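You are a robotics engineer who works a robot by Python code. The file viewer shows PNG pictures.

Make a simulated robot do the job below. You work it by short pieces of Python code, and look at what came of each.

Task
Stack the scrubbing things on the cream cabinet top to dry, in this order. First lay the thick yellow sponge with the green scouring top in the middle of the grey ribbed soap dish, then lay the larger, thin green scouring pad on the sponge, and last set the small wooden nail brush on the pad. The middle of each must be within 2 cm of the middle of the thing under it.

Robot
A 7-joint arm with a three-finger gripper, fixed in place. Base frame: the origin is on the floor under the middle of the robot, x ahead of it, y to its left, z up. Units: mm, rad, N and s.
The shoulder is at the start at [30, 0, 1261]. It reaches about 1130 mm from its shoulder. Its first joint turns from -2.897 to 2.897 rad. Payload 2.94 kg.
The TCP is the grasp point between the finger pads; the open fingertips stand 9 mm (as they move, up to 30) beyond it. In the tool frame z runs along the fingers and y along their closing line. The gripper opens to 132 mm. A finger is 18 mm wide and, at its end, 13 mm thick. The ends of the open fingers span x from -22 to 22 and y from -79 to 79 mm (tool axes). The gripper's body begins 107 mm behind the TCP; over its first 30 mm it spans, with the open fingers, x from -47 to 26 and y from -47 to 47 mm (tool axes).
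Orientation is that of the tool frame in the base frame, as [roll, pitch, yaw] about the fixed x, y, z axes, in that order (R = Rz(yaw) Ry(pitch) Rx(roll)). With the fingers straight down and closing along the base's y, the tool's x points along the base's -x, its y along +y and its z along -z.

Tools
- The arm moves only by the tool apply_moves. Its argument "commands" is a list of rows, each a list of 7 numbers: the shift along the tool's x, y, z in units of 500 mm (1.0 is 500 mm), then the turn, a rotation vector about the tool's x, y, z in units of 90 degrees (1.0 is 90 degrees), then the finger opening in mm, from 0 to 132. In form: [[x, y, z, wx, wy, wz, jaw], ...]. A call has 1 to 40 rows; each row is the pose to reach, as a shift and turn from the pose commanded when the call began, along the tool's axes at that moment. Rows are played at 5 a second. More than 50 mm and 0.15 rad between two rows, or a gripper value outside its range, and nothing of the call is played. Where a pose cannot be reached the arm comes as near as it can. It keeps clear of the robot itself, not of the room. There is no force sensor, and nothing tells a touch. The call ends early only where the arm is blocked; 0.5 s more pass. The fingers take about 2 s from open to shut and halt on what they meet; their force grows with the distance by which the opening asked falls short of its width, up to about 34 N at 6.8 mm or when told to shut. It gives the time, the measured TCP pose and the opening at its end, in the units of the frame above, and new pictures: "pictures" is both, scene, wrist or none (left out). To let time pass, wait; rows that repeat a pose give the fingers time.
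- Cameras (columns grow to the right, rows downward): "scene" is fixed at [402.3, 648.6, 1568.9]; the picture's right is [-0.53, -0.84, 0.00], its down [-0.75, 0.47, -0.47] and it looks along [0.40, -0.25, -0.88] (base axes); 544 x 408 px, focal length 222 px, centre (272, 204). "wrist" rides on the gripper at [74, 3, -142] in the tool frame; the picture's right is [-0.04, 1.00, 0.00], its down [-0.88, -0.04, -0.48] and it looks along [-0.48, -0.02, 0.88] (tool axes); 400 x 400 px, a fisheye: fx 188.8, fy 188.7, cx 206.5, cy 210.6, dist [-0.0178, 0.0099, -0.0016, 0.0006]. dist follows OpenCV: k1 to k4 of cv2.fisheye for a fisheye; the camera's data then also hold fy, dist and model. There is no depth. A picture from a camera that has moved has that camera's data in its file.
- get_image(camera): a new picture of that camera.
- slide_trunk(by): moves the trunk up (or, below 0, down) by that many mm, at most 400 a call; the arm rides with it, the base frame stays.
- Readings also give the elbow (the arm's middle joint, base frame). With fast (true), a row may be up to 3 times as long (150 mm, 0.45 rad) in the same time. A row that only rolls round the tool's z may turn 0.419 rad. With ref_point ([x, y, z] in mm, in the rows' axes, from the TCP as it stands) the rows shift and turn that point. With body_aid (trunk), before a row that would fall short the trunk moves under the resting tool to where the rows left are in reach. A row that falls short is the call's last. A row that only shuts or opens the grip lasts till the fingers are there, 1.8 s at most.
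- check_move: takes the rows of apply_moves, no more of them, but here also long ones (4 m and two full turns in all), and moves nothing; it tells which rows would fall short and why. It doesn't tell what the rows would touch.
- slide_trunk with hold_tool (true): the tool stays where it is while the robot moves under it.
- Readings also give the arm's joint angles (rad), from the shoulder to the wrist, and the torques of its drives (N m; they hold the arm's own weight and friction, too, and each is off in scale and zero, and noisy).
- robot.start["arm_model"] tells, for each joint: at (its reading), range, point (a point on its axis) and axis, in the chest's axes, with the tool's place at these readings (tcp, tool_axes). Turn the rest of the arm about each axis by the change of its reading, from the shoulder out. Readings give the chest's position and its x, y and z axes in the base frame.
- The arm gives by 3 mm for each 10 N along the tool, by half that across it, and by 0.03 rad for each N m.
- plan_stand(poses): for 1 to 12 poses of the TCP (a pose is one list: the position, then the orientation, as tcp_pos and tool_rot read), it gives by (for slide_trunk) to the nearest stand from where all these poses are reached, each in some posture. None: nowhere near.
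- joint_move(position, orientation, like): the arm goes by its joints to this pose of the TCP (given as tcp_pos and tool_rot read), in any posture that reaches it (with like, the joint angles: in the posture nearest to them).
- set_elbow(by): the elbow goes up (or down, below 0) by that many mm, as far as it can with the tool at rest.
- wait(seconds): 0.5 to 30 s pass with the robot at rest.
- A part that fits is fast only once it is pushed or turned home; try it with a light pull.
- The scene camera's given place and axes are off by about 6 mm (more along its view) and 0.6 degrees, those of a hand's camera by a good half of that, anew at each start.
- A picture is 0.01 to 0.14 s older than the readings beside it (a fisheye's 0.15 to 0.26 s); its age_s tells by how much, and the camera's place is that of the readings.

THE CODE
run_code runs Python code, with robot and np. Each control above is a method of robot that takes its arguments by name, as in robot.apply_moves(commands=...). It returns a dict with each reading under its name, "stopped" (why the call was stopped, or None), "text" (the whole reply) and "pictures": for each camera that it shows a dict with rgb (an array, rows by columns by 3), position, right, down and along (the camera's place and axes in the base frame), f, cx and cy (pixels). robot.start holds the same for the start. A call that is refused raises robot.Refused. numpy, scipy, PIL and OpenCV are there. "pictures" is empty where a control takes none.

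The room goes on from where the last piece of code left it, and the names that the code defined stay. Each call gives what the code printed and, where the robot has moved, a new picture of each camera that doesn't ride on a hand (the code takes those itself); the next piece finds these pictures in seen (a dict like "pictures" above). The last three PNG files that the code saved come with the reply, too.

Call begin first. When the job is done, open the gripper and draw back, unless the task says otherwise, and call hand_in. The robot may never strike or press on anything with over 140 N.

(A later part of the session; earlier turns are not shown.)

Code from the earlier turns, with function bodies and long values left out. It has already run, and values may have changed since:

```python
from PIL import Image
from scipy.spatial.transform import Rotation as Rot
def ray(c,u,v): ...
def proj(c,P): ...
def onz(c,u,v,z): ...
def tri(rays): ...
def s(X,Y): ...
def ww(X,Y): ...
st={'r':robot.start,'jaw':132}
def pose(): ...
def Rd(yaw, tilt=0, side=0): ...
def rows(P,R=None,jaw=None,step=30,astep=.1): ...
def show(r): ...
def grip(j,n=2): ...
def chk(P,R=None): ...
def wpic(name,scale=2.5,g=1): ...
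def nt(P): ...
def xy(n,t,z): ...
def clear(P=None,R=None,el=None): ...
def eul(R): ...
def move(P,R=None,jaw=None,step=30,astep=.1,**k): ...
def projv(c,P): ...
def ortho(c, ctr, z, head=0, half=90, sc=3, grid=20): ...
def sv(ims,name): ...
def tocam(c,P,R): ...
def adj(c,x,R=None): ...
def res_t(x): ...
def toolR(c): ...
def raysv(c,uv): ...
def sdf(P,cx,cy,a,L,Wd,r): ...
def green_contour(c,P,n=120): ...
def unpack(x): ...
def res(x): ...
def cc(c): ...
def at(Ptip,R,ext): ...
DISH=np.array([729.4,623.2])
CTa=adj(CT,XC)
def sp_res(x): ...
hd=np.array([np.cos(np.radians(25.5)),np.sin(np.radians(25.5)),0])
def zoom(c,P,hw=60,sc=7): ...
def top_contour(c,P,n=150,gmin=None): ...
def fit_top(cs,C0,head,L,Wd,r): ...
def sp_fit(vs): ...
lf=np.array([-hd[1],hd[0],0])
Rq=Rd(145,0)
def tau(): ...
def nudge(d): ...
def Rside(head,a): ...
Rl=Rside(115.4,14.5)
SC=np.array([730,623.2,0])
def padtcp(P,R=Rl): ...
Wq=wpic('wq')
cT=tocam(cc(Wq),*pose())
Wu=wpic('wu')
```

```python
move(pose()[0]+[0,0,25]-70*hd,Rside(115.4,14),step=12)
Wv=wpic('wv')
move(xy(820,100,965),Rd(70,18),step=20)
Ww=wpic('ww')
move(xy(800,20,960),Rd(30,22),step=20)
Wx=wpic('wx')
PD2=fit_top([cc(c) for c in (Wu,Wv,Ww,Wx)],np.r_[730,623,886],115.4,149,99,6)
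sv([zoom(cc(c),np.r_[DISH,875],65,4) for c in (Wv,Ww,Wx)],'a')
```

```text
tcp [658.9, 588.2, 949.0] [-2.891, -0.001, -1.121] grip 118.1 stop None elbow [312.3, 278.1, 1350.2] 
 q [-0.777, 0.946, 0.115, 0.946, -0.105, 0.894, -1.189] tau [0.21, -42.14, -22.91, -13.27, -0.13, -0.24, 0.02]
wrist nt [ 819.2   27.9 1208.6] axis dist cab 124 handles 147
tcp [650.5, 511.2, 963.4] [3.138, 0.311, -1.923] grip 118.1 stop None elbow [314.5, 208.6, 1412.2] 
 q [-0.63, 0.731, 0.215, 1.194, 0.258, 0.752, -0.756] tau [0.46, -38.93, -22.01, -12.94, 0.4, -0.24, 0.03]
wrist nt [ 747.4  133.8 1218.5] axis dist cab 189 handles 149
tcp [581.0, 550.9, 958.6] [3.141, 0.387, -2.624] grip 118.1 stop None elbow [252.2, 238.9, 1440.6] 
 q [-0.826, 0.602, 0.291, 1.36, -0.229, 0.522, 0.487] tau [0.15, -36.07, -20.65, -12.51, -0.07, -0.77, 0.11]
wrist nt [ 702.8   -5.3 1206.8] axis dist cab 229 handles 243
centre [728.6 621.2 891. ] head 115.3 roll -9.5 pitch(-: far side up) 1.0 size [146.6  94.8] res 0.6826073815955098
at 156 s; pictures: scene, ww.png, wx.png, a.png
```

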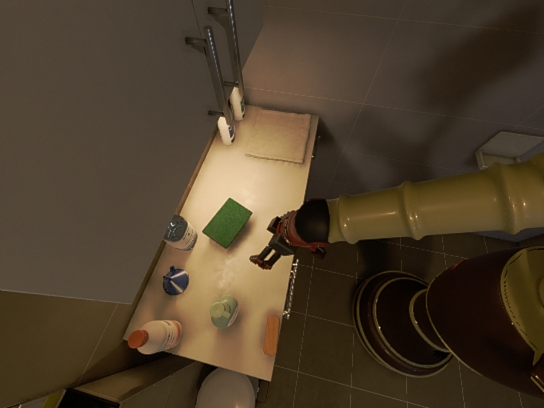

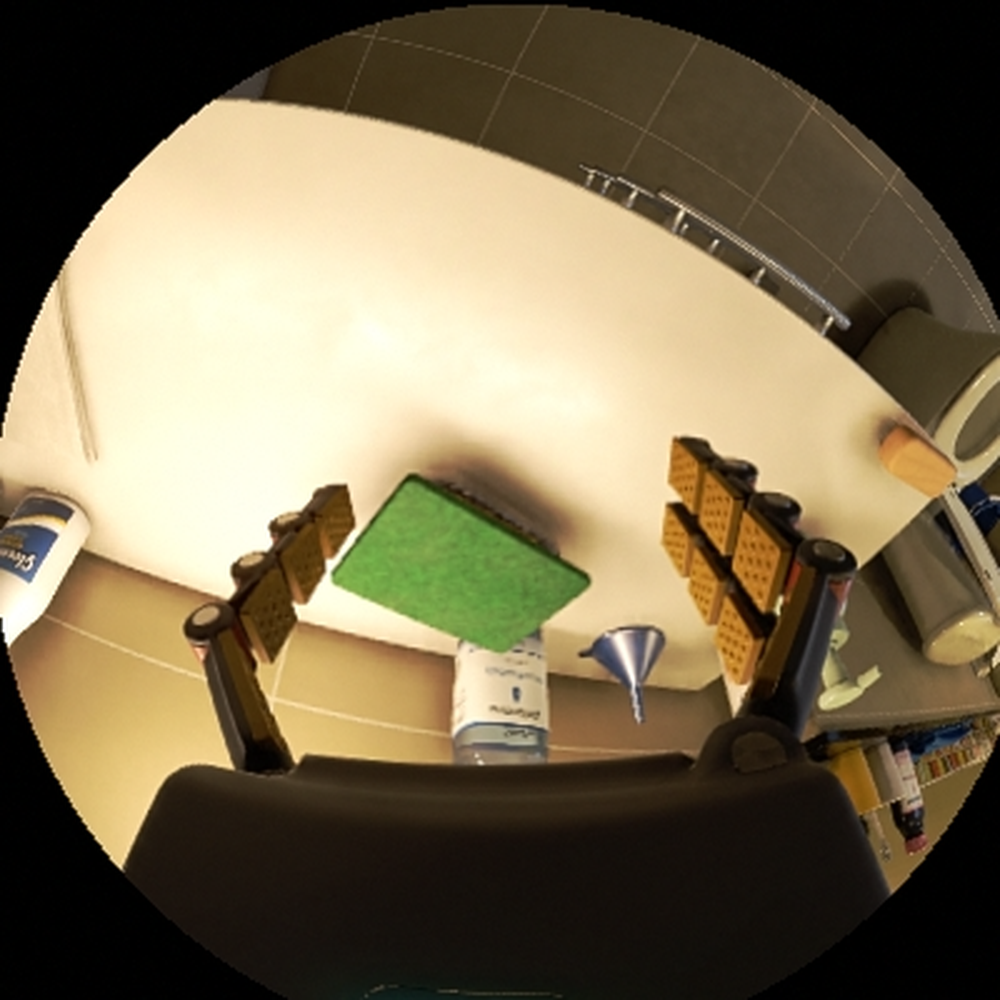

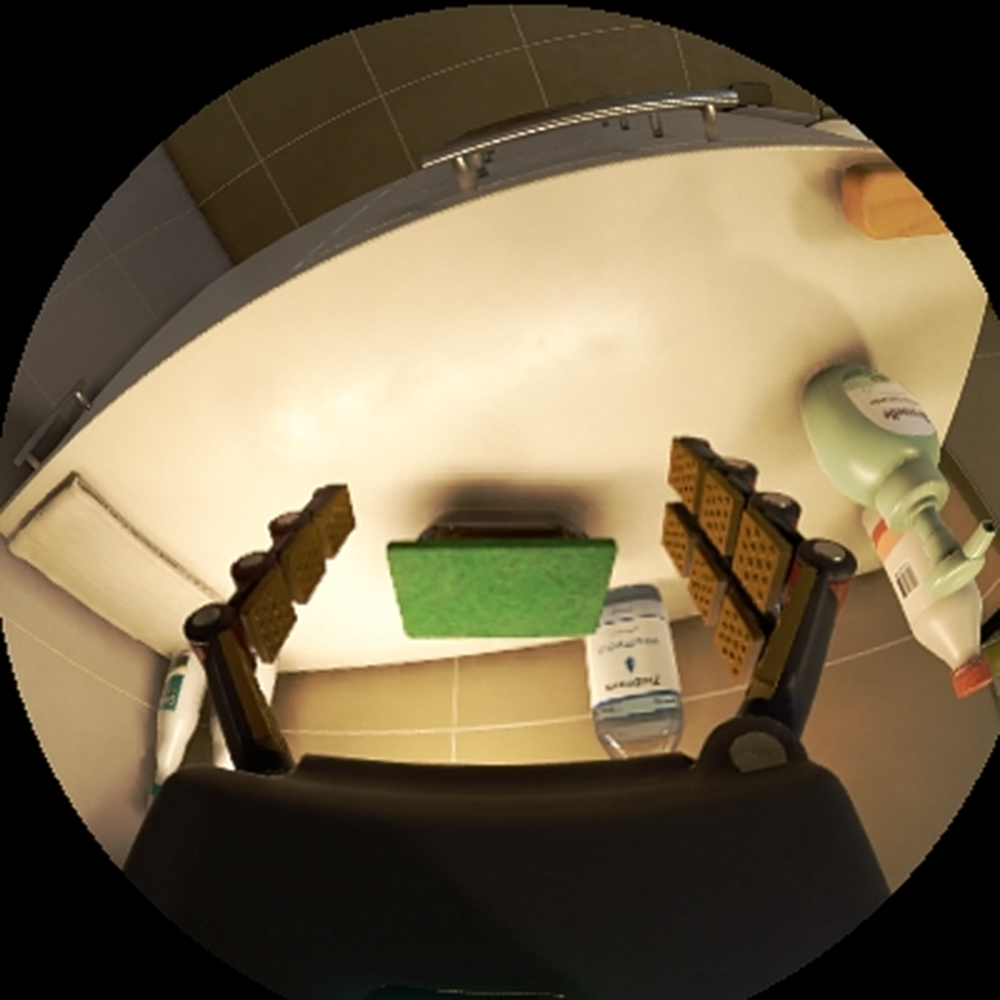

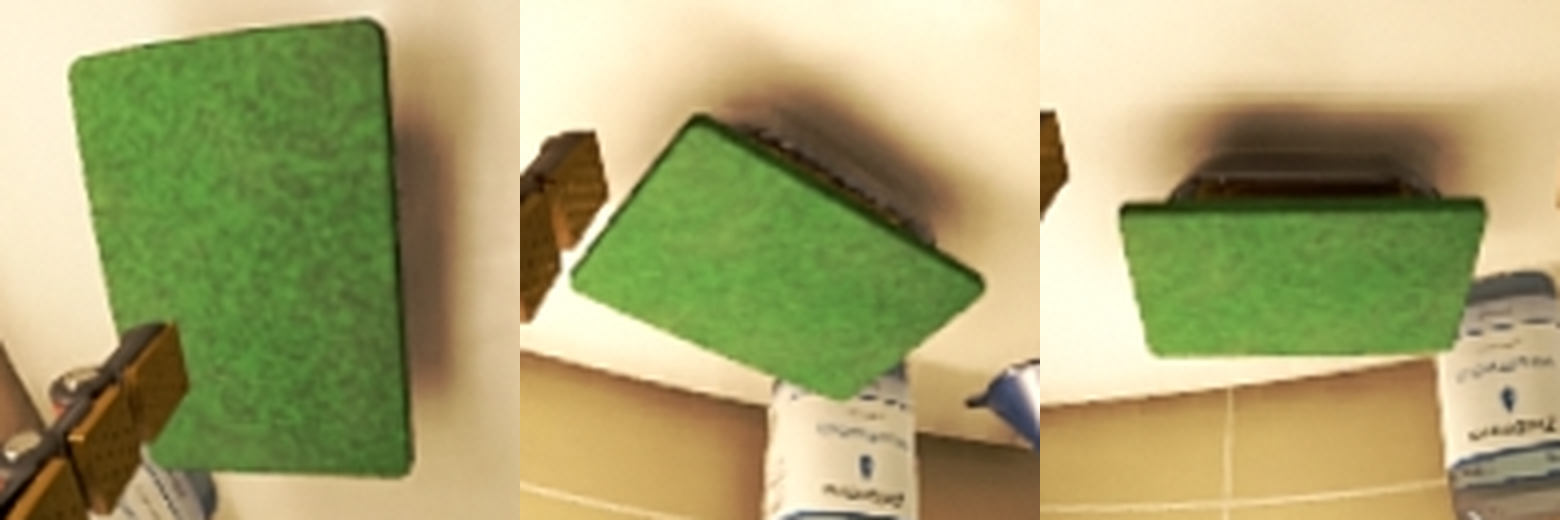

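```python
move(xy(810,150,965),Rd(80,22),step=25)
move(xy(860,230,930),Rd(108,45),step=20,astep=.07)
move(xy(905,200,892),Rd(112,60),step=10,astep=.05)
Wy=wpic('wy'); print(cc(Wy)['position'])
sv([zoom(cc(Wy),np.r_[DISH,870],50,12)[::-1,::-1]],'a')
```

```text
tcp [677.5, 467.3, 965.3] [3.138, 0.385, -1.741] grip 118.1 stop None elbow [335.7, 177.3, 1409.9] 
 q [-0.527, 0.714, 0.253, 1.182, 0.424, 0.78, -1.145] tau [-0.24, -38.43, -21.51, -12.89, 0.58, -0.21, 0.21]
wrist nt [ 727.9  207.5 1213.7] axis dist cab 207 handles 167
tcp [772.0, 445.8, 930.4] [3.14, 0.78, -1.263] grip 118.1 stop None elbow [441.8, 136.0, 1251.2] 
 q [-0.319, 1.199, 0.112, 0.646, 0.826, 1.286, -1.85] tau [0.21, -44.61, -22.79, -12.96, 1.6, 0.65, 0.14]
wrist nt [ 774.9  398.2 1120.9] axis dist cab 195 handles 215
Traceback (most recent call last):
  File "code37", line 4, in <module>
    move(xy(905,200,892),Rd(112,60),step=10,astep=.05)
    ~~~~^^^^^^^^^^^^^^^^^^^^^^^^^^^^^^^^^^^^^^^^^^^^^^
  File "code9", line 5, in move
    if 'every row is in reach' not in t: raise RuntimeError(t)
                                         ^^^^^^^^^^^^^^^^^^^^^
RuntimeError: would fall short: row 5, 6, 7 (row 5: the arm is stretched; short by 11.0 mm and 0.035 rad; no clear posture reaches the last pose from here; it does with the tool turned by [0.105, -0.244, -0.454] rad about the base axes; with body_aid the robot looks for a place from which the rows are in reach)
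at 161 s; pictures: scene
```

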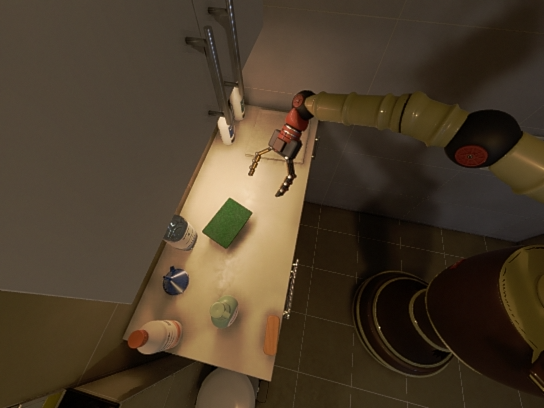

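```python
move(xy(865,195,892),Rd(105,62),step=10,astep=.05)
Wy=wpic('wy'); print(cc(Wy)['position'])
sv([zoom(cc(Wy),np.r_[DISH,870],50,12)[::-1,::-1]],'a')
```

```text
tcp [749.8, 473.4, 893.1] [-3.134, 1.078, -1.3] grip 118.1 stop None elbow [449.5, 132.4, 1207.3] 
 q [-0.304, 1.236, 0.211, 0.681, 1.164, 1.285, -2.068] tau [0.88, -44.67, -21.92, -11.9, 1.69, 1.18, 0.14]
wrist nt [ 747.   400.  1019.9] axis dist cab 279 handles 292
[784.2 320.8 892.9]
at 163 s; pictures: scene, wy.png, a.png
```

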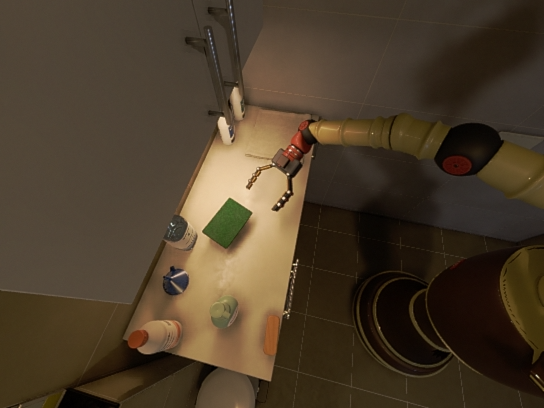

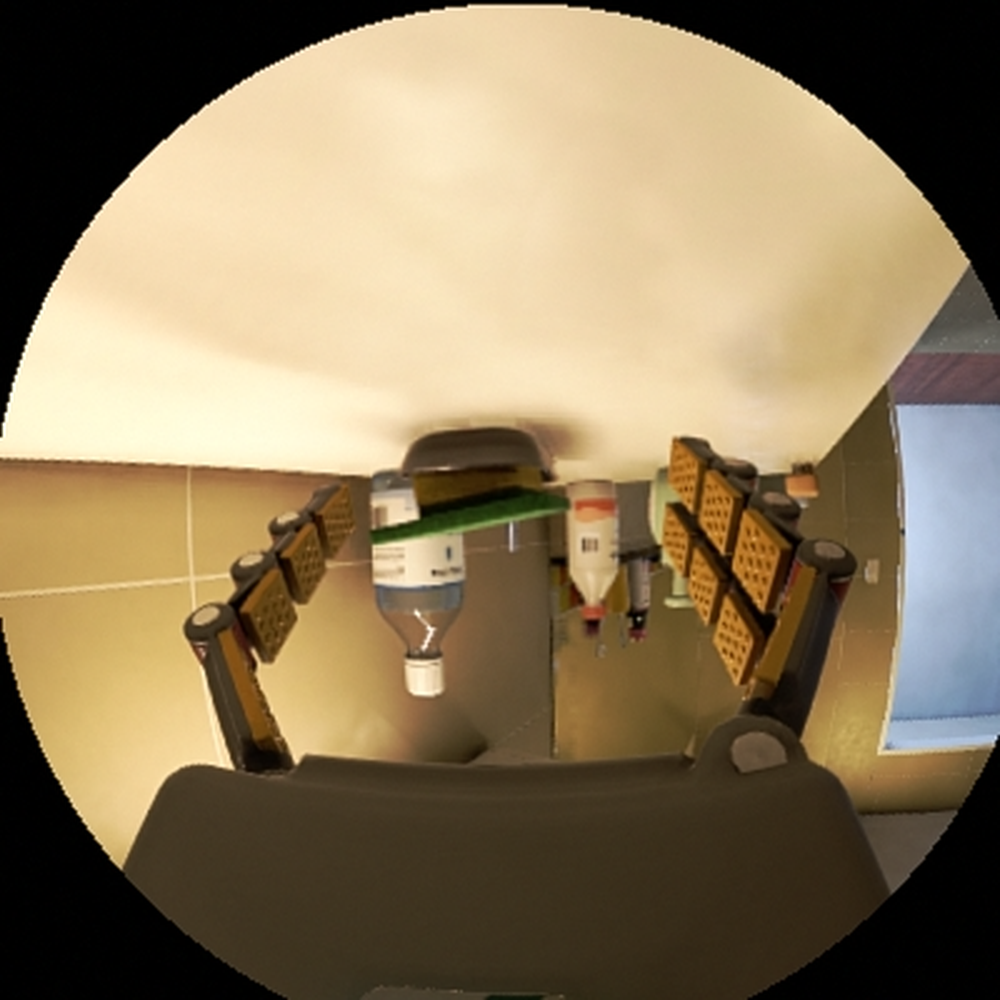

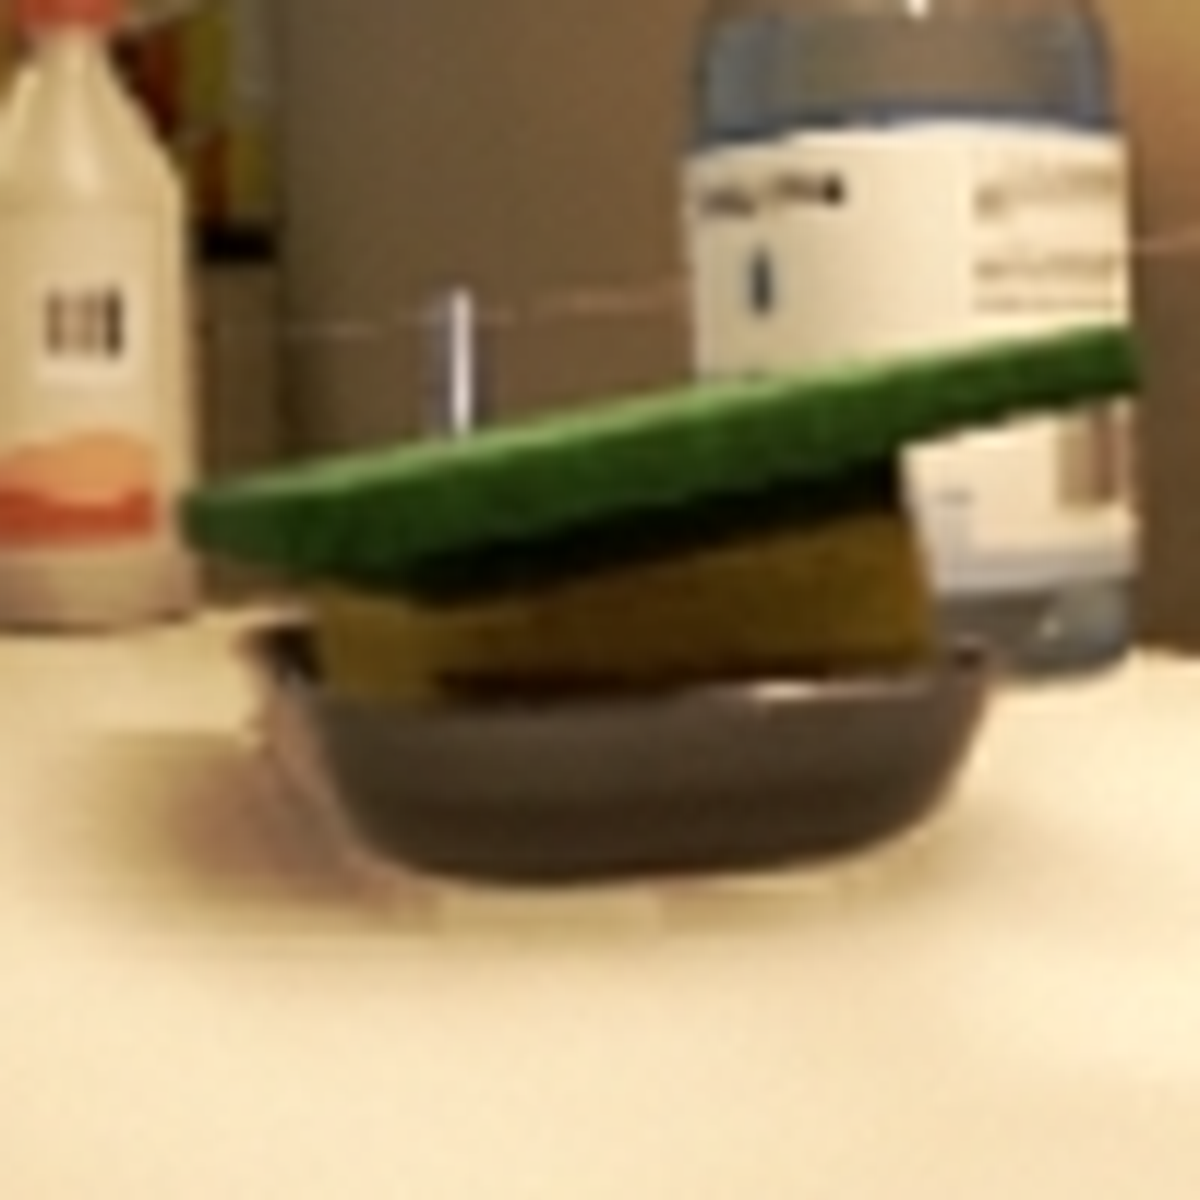

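```python
move(xy(850,215,945),Rd(108,40),step=15,astep=.07)
Rpz=Rside(115.4,24)
def prs(P): return np.array(P,float)-Rpz.apply([0,11,30])
print(Rpz.apply([0,11,30]))
move(prs(SC-90*hd+[0,0,925]),Rpz,step=20,astep=.08)
grip(2,2)
move(prs(SC+23*hd+[0,0,906]),Rpz,step=12)
Wz=wpic('wz')
t0,z0=tau();print(t0,z0+Rpz.apply([0,11,30]))
move(prs(SC+23*hd+[0,0,894]),Rpz,step=3)
for i in range(4):
    t,z=tau(); print(i,t-t0,z+Rpz.apply([0,11,30]))
    if t[1]-t0[1]>4: break
    nudge([0,0,-2])
t,z=tau(); print(t-t0,z+Rpz.apply([0,11,30]))
WA=wpic('wA')
```

```text
tcp [752.0, 449.0, 945.2] [3.138, 0.705, -1.261] grip 118.1 stop None elbow [428.0, 141.9, 1283.9] 
 q [-0.349, 1.089, 0.157, 0.74, 0.759, 1.23, -1.827] tau [0.71, -43.94, -23.5, -13.09, 1.49, 0.56, 0.12]
wrist nt [ 770.6  369.1 1149.3] axis dist cab 187 handles 186
[  1.9   0.9 -31.9]
tcp [647.0, 583.0, 956.6] [-2.723, 0.004, -1.128] grip 118.1 stop None elbow [286.1, 260.1, 1390.9] 
 q [-0.801, 0.742, 0.3, 1.086, -0.241, 0.625, -1.044] tau [0.11, -38.74, -22.35, -13.29, -0.14, -0.55, -0.02]
wrist nt [ 766.8    9.6 1201.5] axis dist cab 170 handles 191
tcp [646.7, 582.5, 955.2] [-2.721, -0.002, -1.129] grip 0.0 stop None elbow [280.8, 264.3, 1389.8] 
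 q [-0.803, 0.74, 0.302, 1.087, -0.251, 0.623, -1.035] tau [0.89, -40.2, -22.17, -13.02, -0.26, -0.77, -0.06]
tcp [748.9, 632.5, 938.9] [-2.721, -0.002, -1.129] grip 0.0 stop None elbow [344.8, 296.9, 1256.9] 
 q [-0.757, 1.203, 0.056, 0.574, -0.162, 0.906, -1.183] tau [0.04, -45.82, -23.94, -14.4, -0.34, -0.86, 0.04]
wrist nt [ 873.9   45.  1183.5] axis dist cab 78 handles 121
[  0.4 -46.5 -24.  -14.1  -0.2  -0.8   0. ] [751.3 632.8 906.7]
tcp [748.4, 632.7, 927.4] [-2.729, 0.005, -1.128] grip 0.0 stop None elbow [347.7, 299.5, 1253.5] 
 q [-0.756, 1.215, 0.059, 0.571, -0.154, 0.897, -1.185] tau [0.04, -45.51, -24.11, -14.58, -0.17, -0.67, -0.02]
wrist nt [ 875.    46.9 1172.9] axis dist cab 82 handles 125
0 [-0.  -0.3  0.   0.   0.   0.   0. ] [749.6 633.7 894.6]
1 [ 0.1  0.5 -0.2 -0.4  0.1  0.1  0. ] [749.7 635.1 893.4]
2 [-0.   0.3  0.1 -0.1  0.   0.1  0. ] [750.5 635.3 889.9]
3 [-0.2  0.8  0.1  0.3  0.1  0.1 -0. ] [750.  634.7 888.9]
[0.1 0.5 0.2 0.4 0.  0.1 0. ] [750.2 634.1 886.3]
at 185 s; pictures: scene, wz.png, wA.png
```

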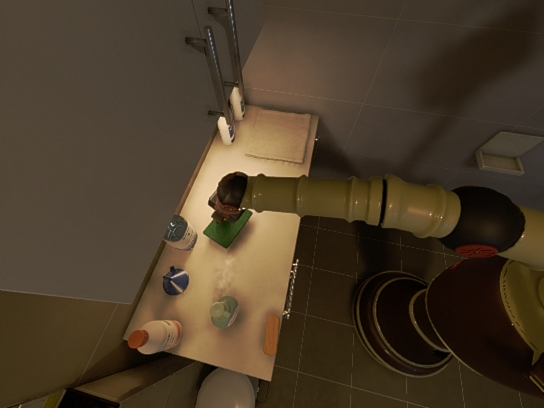

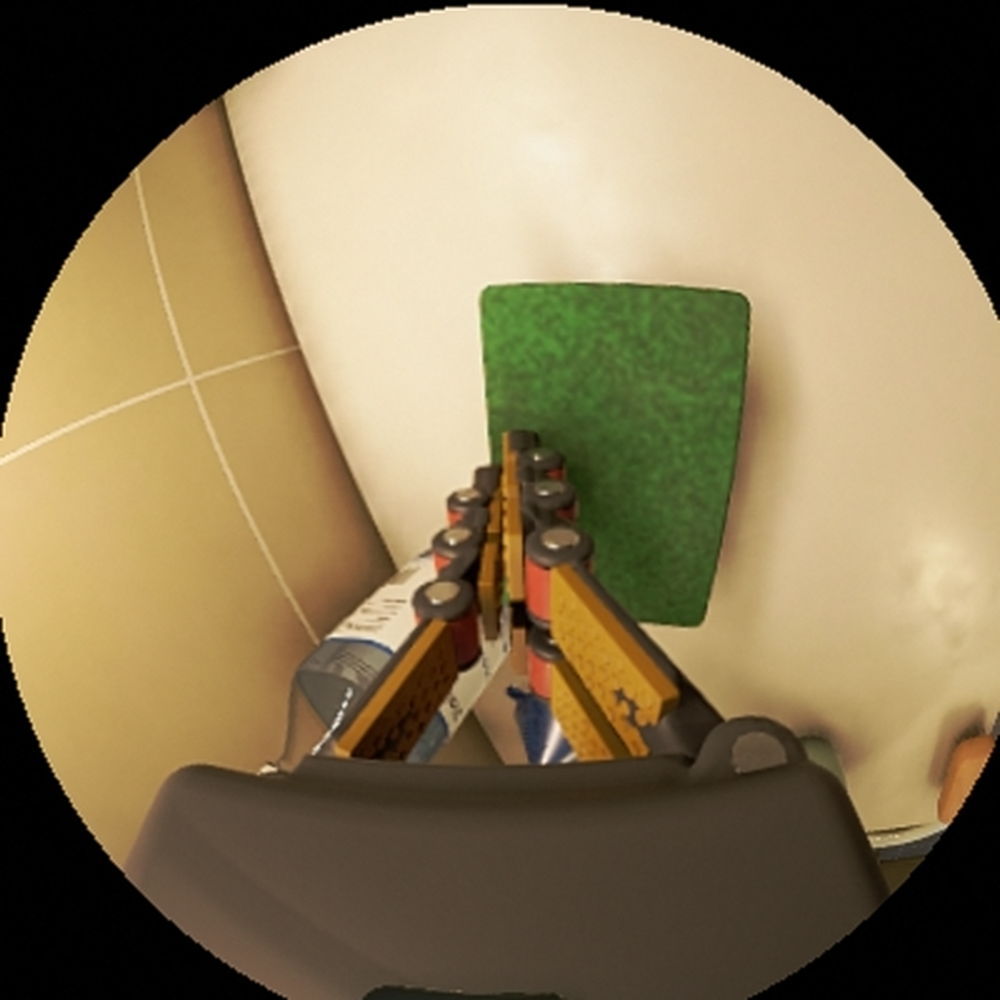

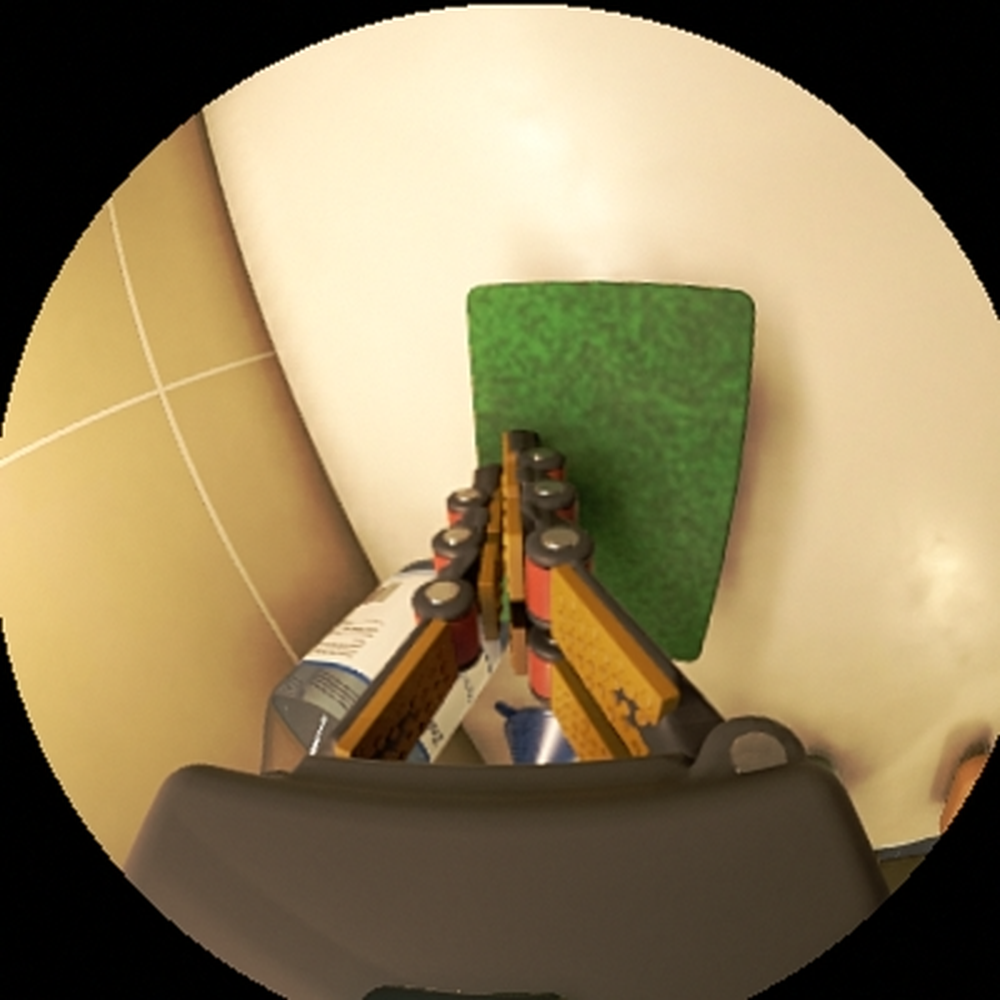

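```python
def sideview(name):
    move(xy(820,130,965),Rd(90,25),step=20,astep=.08,jaw=118)
    c1=wpic(name+'1')
    move(xy(850,215,935),Rd(105,45),step=20,astep=.08)
    move(xy(865,195,892),Rd(105,62),step=12,astep=.06)
    c=wpic(name+'2')
    sv([zoom(cc(c),np.r_[DISH,875],50,12)[::-1,::-1]],'a'); return c1,c
move(prs(SC+20*hd+[0,0,906]),Rpz,step=4)
WB=wpic('wB')
move(prs(SC-90*hd+[0,0,925]),Rpz,step=15)
WC=wpic('wC')
WD,WE=sideview('sv')
PD2=fit_top([cc(c) for c in (WC,WD)],np.r_[730,623,886],115.4,148,97,6)
```

```text
tcp [745.8, 630.8, 937.7] [-2.716, 0.002, -1.118] grip 0.0 stop None elbow [346.4, 296.5, 1267.0] 
 q [-0.756, 1.173, 0.077, 0.607, -0.159, 0.873, -1.189] tau [-0.06, -46.14, -23.42, -14.05, -0.18, -0.72, 0.06]
wrist nt [ 868.7   45.7 1181.8] axis dist cab 84 handles 122
tcp [647.2, 584.7, 958.2] [-2.72, 0.002, -1.129] grip 0.0 stop None elbow [283.3, 261.2, 1392.8] 
 q [-0.803, 0.744, 0.311, 1.079, -0.248, 0.621, -1.037] tau [0.55, -40.08, -22.14, -12.75, -0.24, -0.81, 0.04]
wrist nt [ 767.7    7.7 1202.7] axis dist cab 168 handles 192
tcp [671.4, 487.0, 965.4] [3.14, 0.434, -1.572] grip 118.2 stop None elbow [343.6, 182.8, 1397.8] 
 q [-0.527, 0.731, 0.305, 1.094, 0.51, 0.843, -1.353] tau [0.11, -39.41, -22.08, -12.15, 0.92, -0.03, 0.08]
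wrist nt [ 739.6  210.3 1208.6] axis dist cab 197 handles 158
tcp [753.5, 450.4, 931.7] [3.14, 0.783, -1.313] grip 118.2 stop None elbow [431.4, 138.1, 1281.9] 
 q [-0.332, 1.07, 0.23, 0.745, 0.862, 1.189, -1.878] tau [0.62, -44.24, -22.5, -12.87, 1.63, 0.59, 0.05]
wrist nt [ 756.5  377.9 1121.7] axis dist cab 211 handles 214
tcp [749.7, 473.4, 893.0] [-3.141, 1.082, -1.304] grip 118.2 stop None elbow [448.1, 128.5, 1204.9] 
 q [-0.302, 1.239, 0.243, 0.635, 1.162, 1.293, -2.058] tau [0.29, -44.81, -22.24, -12.35, 1.96, 1.04, 0.11]
wrist nt [ 747.4  400.8 1018.8] axis dist cab 280 handles 293
centre [725.1 621.9 889.1] head 114.6 roll -7.5 pitch(-: far side up) 0.9 size [146.2  92.5] res 0.5166744459121562
at 197 s; pictures: scene, sv1.png, sv2.png, a.png
```

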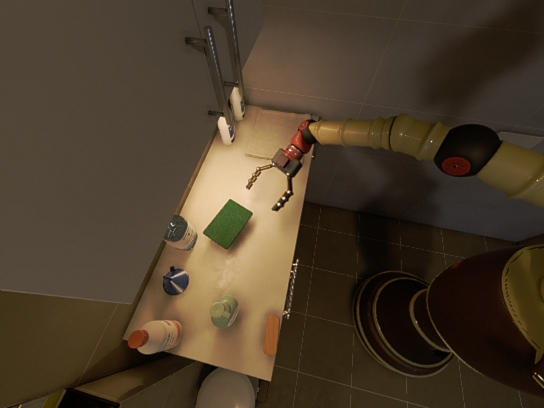

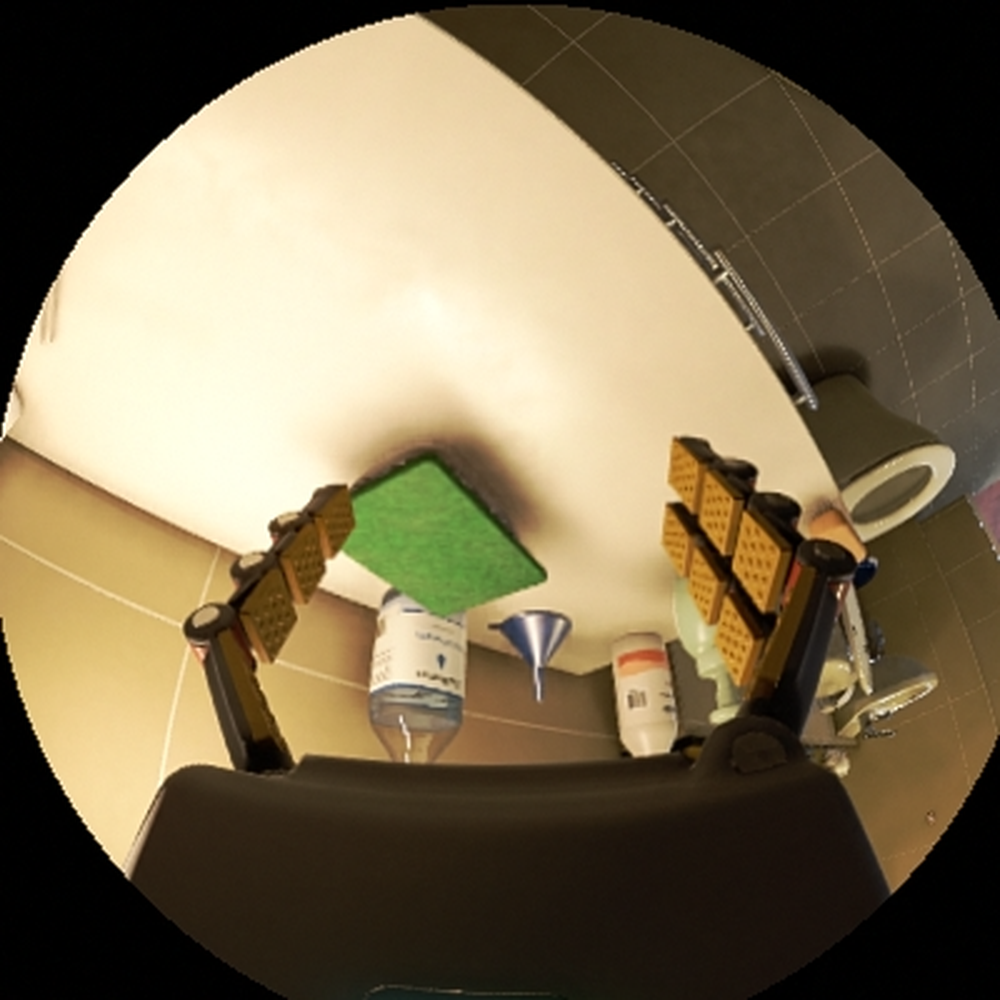

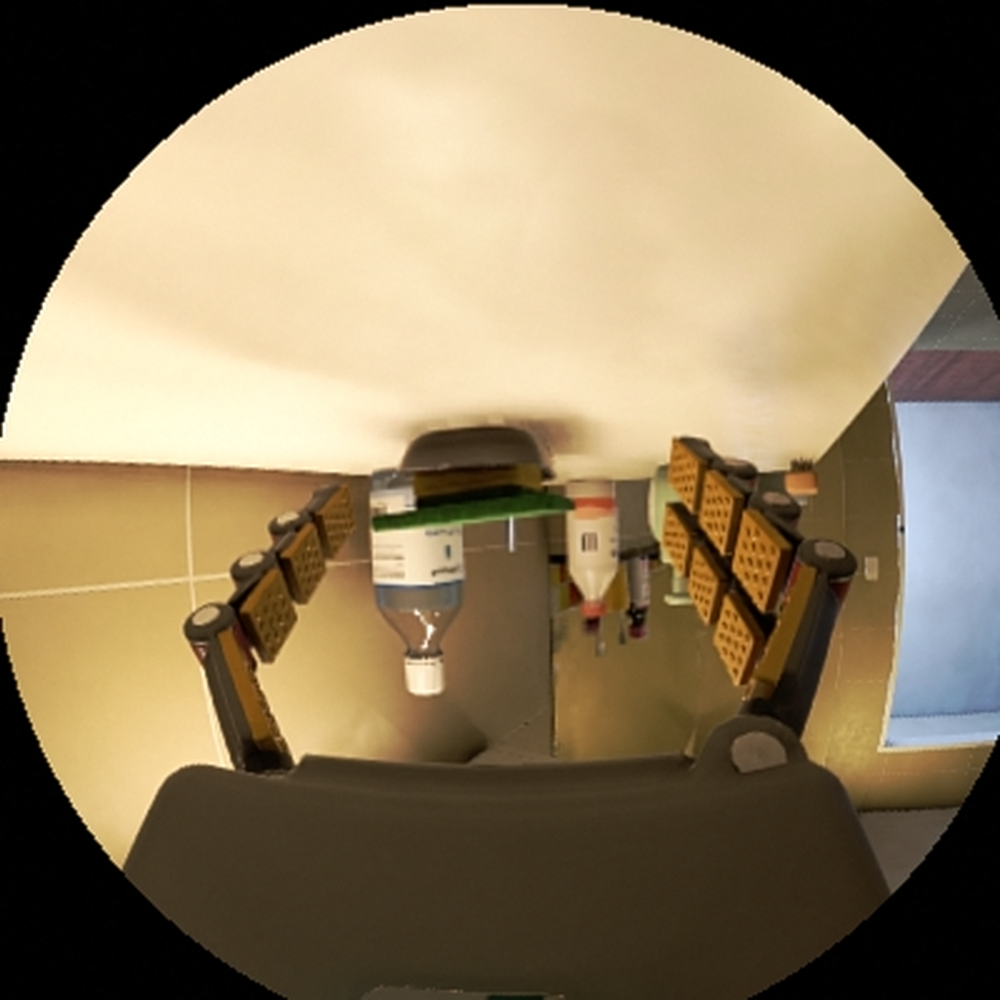

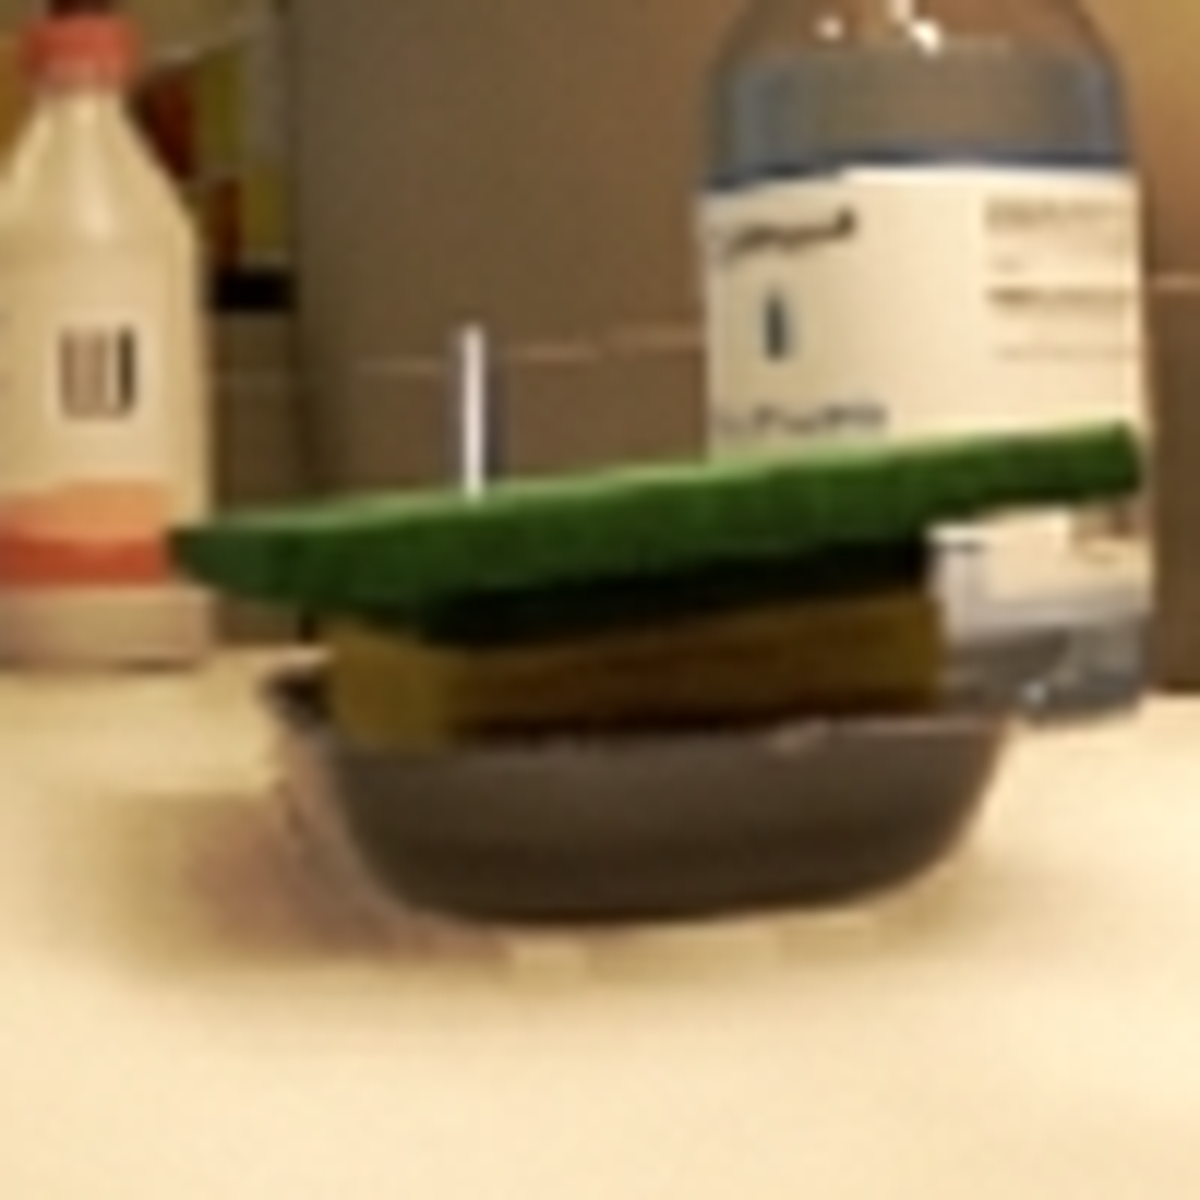

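```python
move(xy(840,205,945),Rd(105,35),step=15,astep=.08)
move(xy(760,60,975),Rd(70,15),step=25,astep=.08)
r=robot.slide_trunk(by=-110,hold_tool=True); st['r']=r; show(r)
move(xy(735,-120,975),Rd(60,12),step=25,astep=.08)
WF=wpic('wF')
move(xy(738,-205,940),Rd(50,15),step=20,astep=.08)
WG=wpic('wG')
sv([ortho(cc(c),(378,670),870,50,half=70,sc=5,grid=10) for c in (WF,WG)],'a')
```

```text
tcp [737.9, 449.3, 945.7] [3.14, 0.612, -1.317] grip 118.2 stop None elbow [408.4, 153.0, 1319.9] 
 q [-0.38, 0.97, 0.244, 0.819, 0.684, 1.122, -1.758] tau [0.2, -42.96, -22.39, -12.63, 1.4, 0.35, 0.01]
wrist nt [ 761.8  337.  1165.1] axis dist cab 190 handles 171
tcp [579.3, 494.4, 975.6] [3.14, 0.264, -1.917] grip 118.2 stop None elbow [274.2, 199.0, 1455.6] 
 q [-0.682, 0.534, 0.363, 1.316, 0.209, 0.705, -0.689] tau [-0.24, -34.34, -20.65, -12.08, 0.4, -0.29, 0.04]
wrist nt [ 696.1   90.2 1234.3] axis dist cab 237 handles 205
tcp [578.5, 494.3, 976.0] [-3.141, 0.264, -1.915] grip 118.2 stop None elbow [247.4, 176.4, 1382.1] 
 q [-0.684, 0.447, 0.307, 1.265, 0.173, 0.895, -0.637] tau [0.77, -32.48, -21.08, -13.21, 0.52, -0.31, 0.05]
tcp [435.5, 605.1, 973.3] [3.139, 0.206, -2.094] grip 118.2 stop None elbow [184.3, 232.0, 1383.9] 
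 q [-0.972, 0.44, 0.305, 1.279, 0.024, 0.906, -0.087] tau [0.42, -33.3, -20.82, -13.06, 0.25, -0.4, 0.03]
wrist nt [ 683.1 -105.  1235.6] axis dist cab 253 handles 331
tcp [376.7, 667.8, 941.3] [-3.137, 0.263, -2.266] grip 118.2 stop None elbow [162.4, 265.8, 1369.9] 
 q [-1.115, 0.482, 0.332, 1.258, -0.091, 0.81, 0.295] tau [0.59, -33.98, -20.65, -13.3, 0.08, -0.6, 0.01]
wrist nt [ 669.1 -200.8 1200.1] axis dist cab 270 handles 419
at 211 s; pictures: scene, wF.png, wG.png, a.png
```

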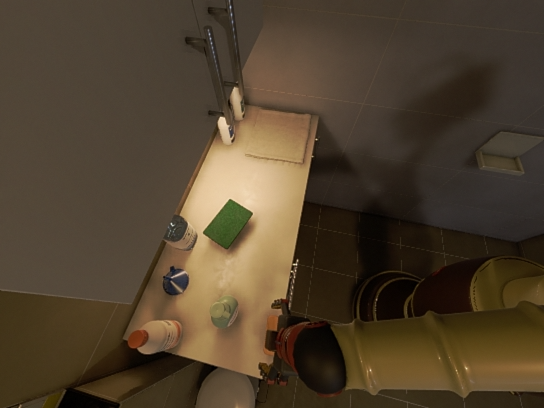

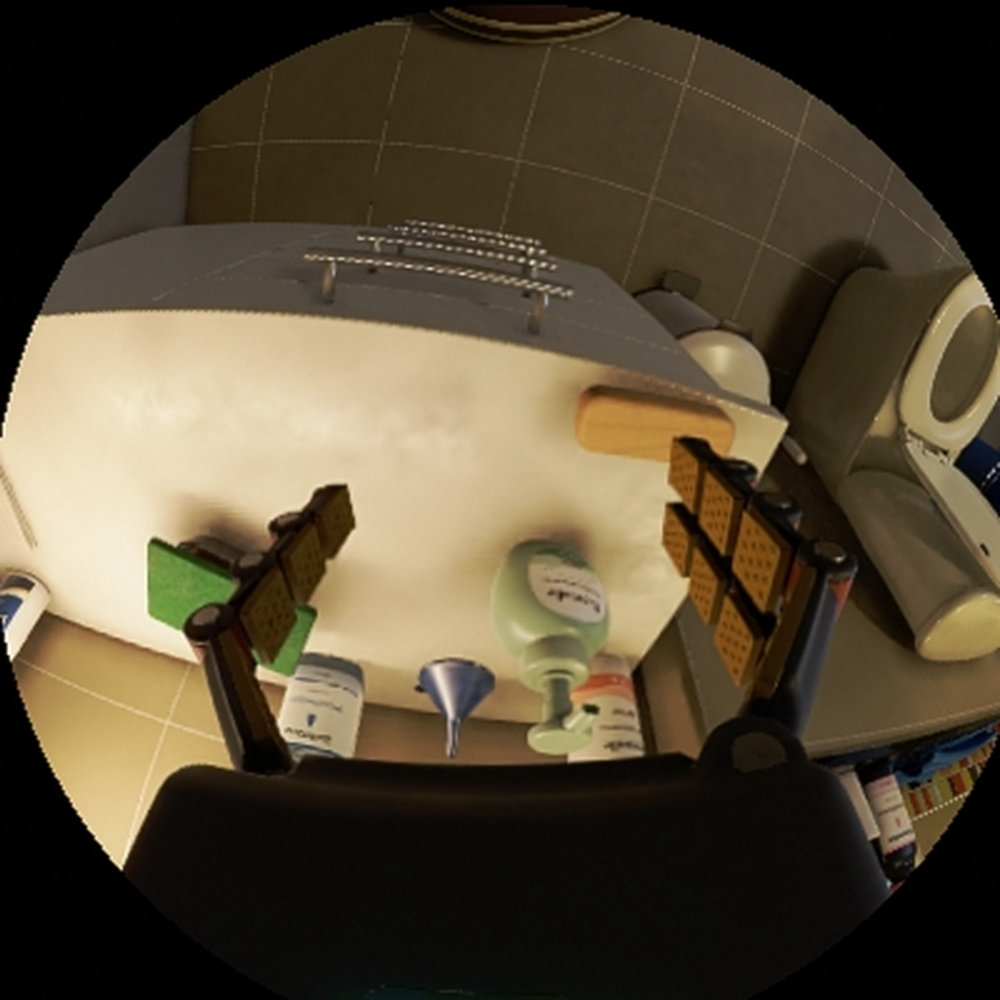

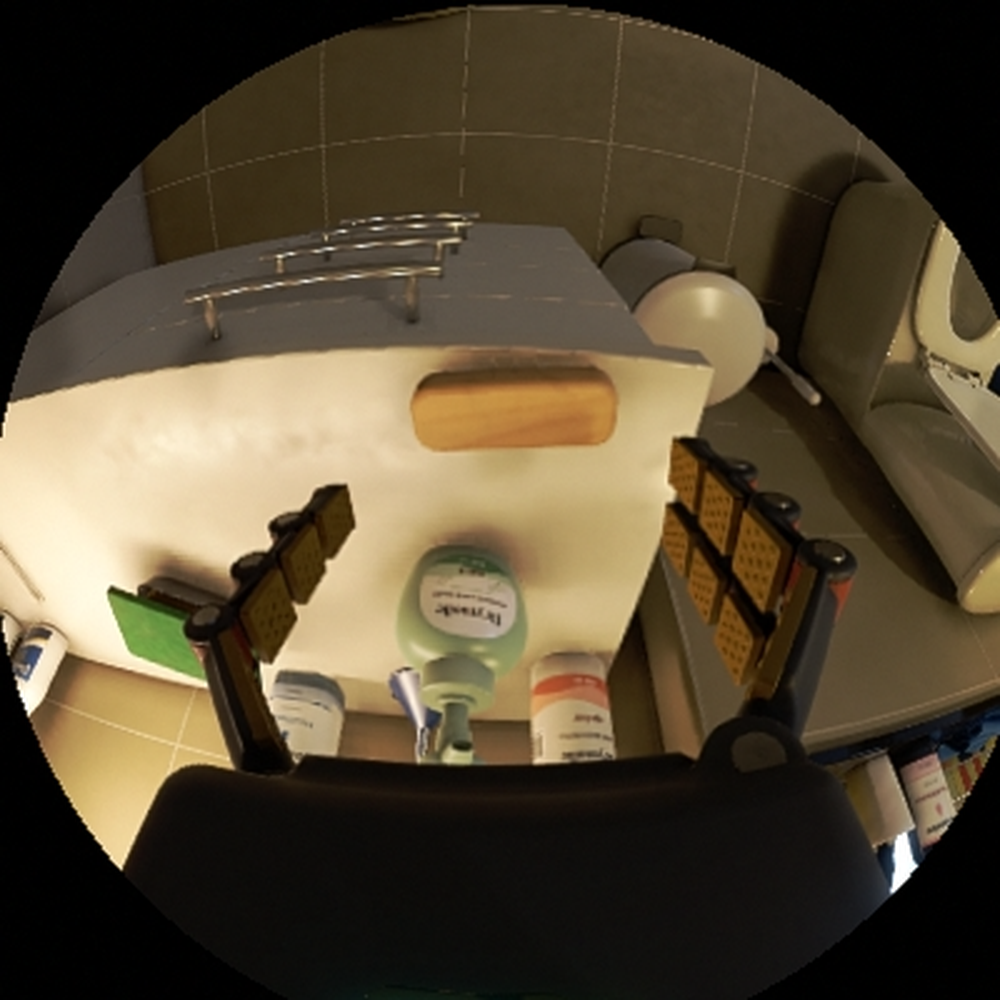

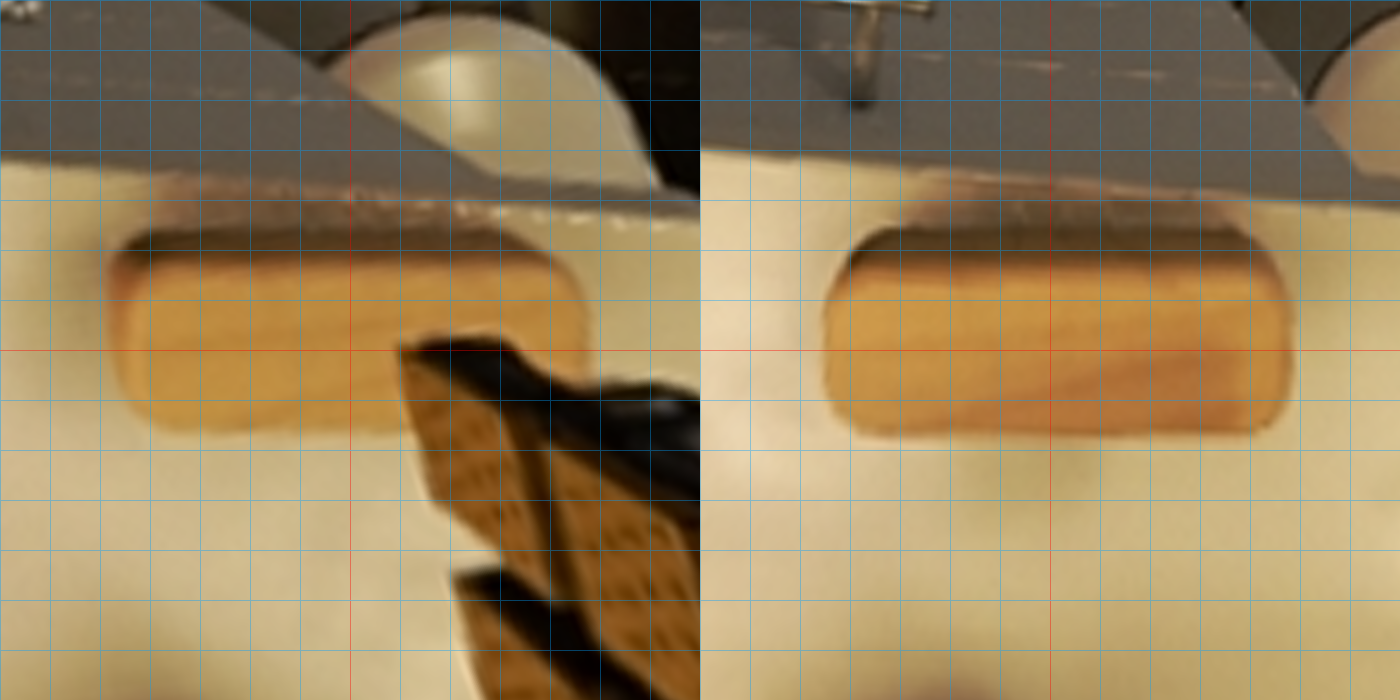

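```python
hb=np.array([np.cos(np.radians(49.7)),np.sin(np.radians(49.7)),0]); lb=np.array([-hb[1],hb[0],0])
BC=np.array([378,670,862.])+1.8*lb-0.7*hb
Rb=Rd(49.7,18); Pb=BC-Rb.apply([0,0,14]); print(BC,Pb,Pb+Rb.apply([22,0,24]))
move(Pb+[0,0,30],Rb,jaw=114,step=10)
WH=wpic('wH')
move(Pb,Rb,step=5)
WI=wpic('wI');show(st['r'])
sv([ortho(cc(c),BC,870,49.7,half=70,sc=5,grid=10) for c in (WH,WI)],'a')
```

```text
[376.2 670.6 862. ] [373.4 667.3 875.3] [364.6 657.  845.7]
tcp [375.0, 666.1, 904.9] [3.137, 0.313, -2.278] grip 114.0 stop None elbow [160.0, 267.6, 1362.4] 
 q [-1.121, 0.469, 0.384, 1.311, -0.117, 0.672, 0.335] tau [0.46, -34.19, -21.05, -12.66, 0.1, -0.57, 0.01]
wrist nt [ 654.  -198.2 1159.9] axis dist cab 294 handles 431
tcp [371.8, 667.7, 874.8] [-3.136, 0.32, -2.275] grip 114.0 stop None elbow [161.0, 277.7, 1350.6] 
 q [-1.127, 0.49, 0.41, 1.316, -0.147, 0.616, 0.368] tau [-0.05, -34.26, -21.06, -12.47, -0.08, -0.69, 0.1]
wrist nt [ 650.9 -203.9 1129.2] axis dist cab 306 handles 444
tcp [371.8, 667.6, 875.1] [-3.136, 0.32, -2.275] grip 114.0 stop None elbow [161.0, 277.7, 1350.6] 
 q [-1.127, 0.49, 0.41, 1.316, -0.147, 0.616, 0.368] tau [0.52, -34.13, -21.17, -12.55, 0.01, -0.59, 0.02]
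at 215 s; pictures: scene, wH.png, wI.png, a.png
```

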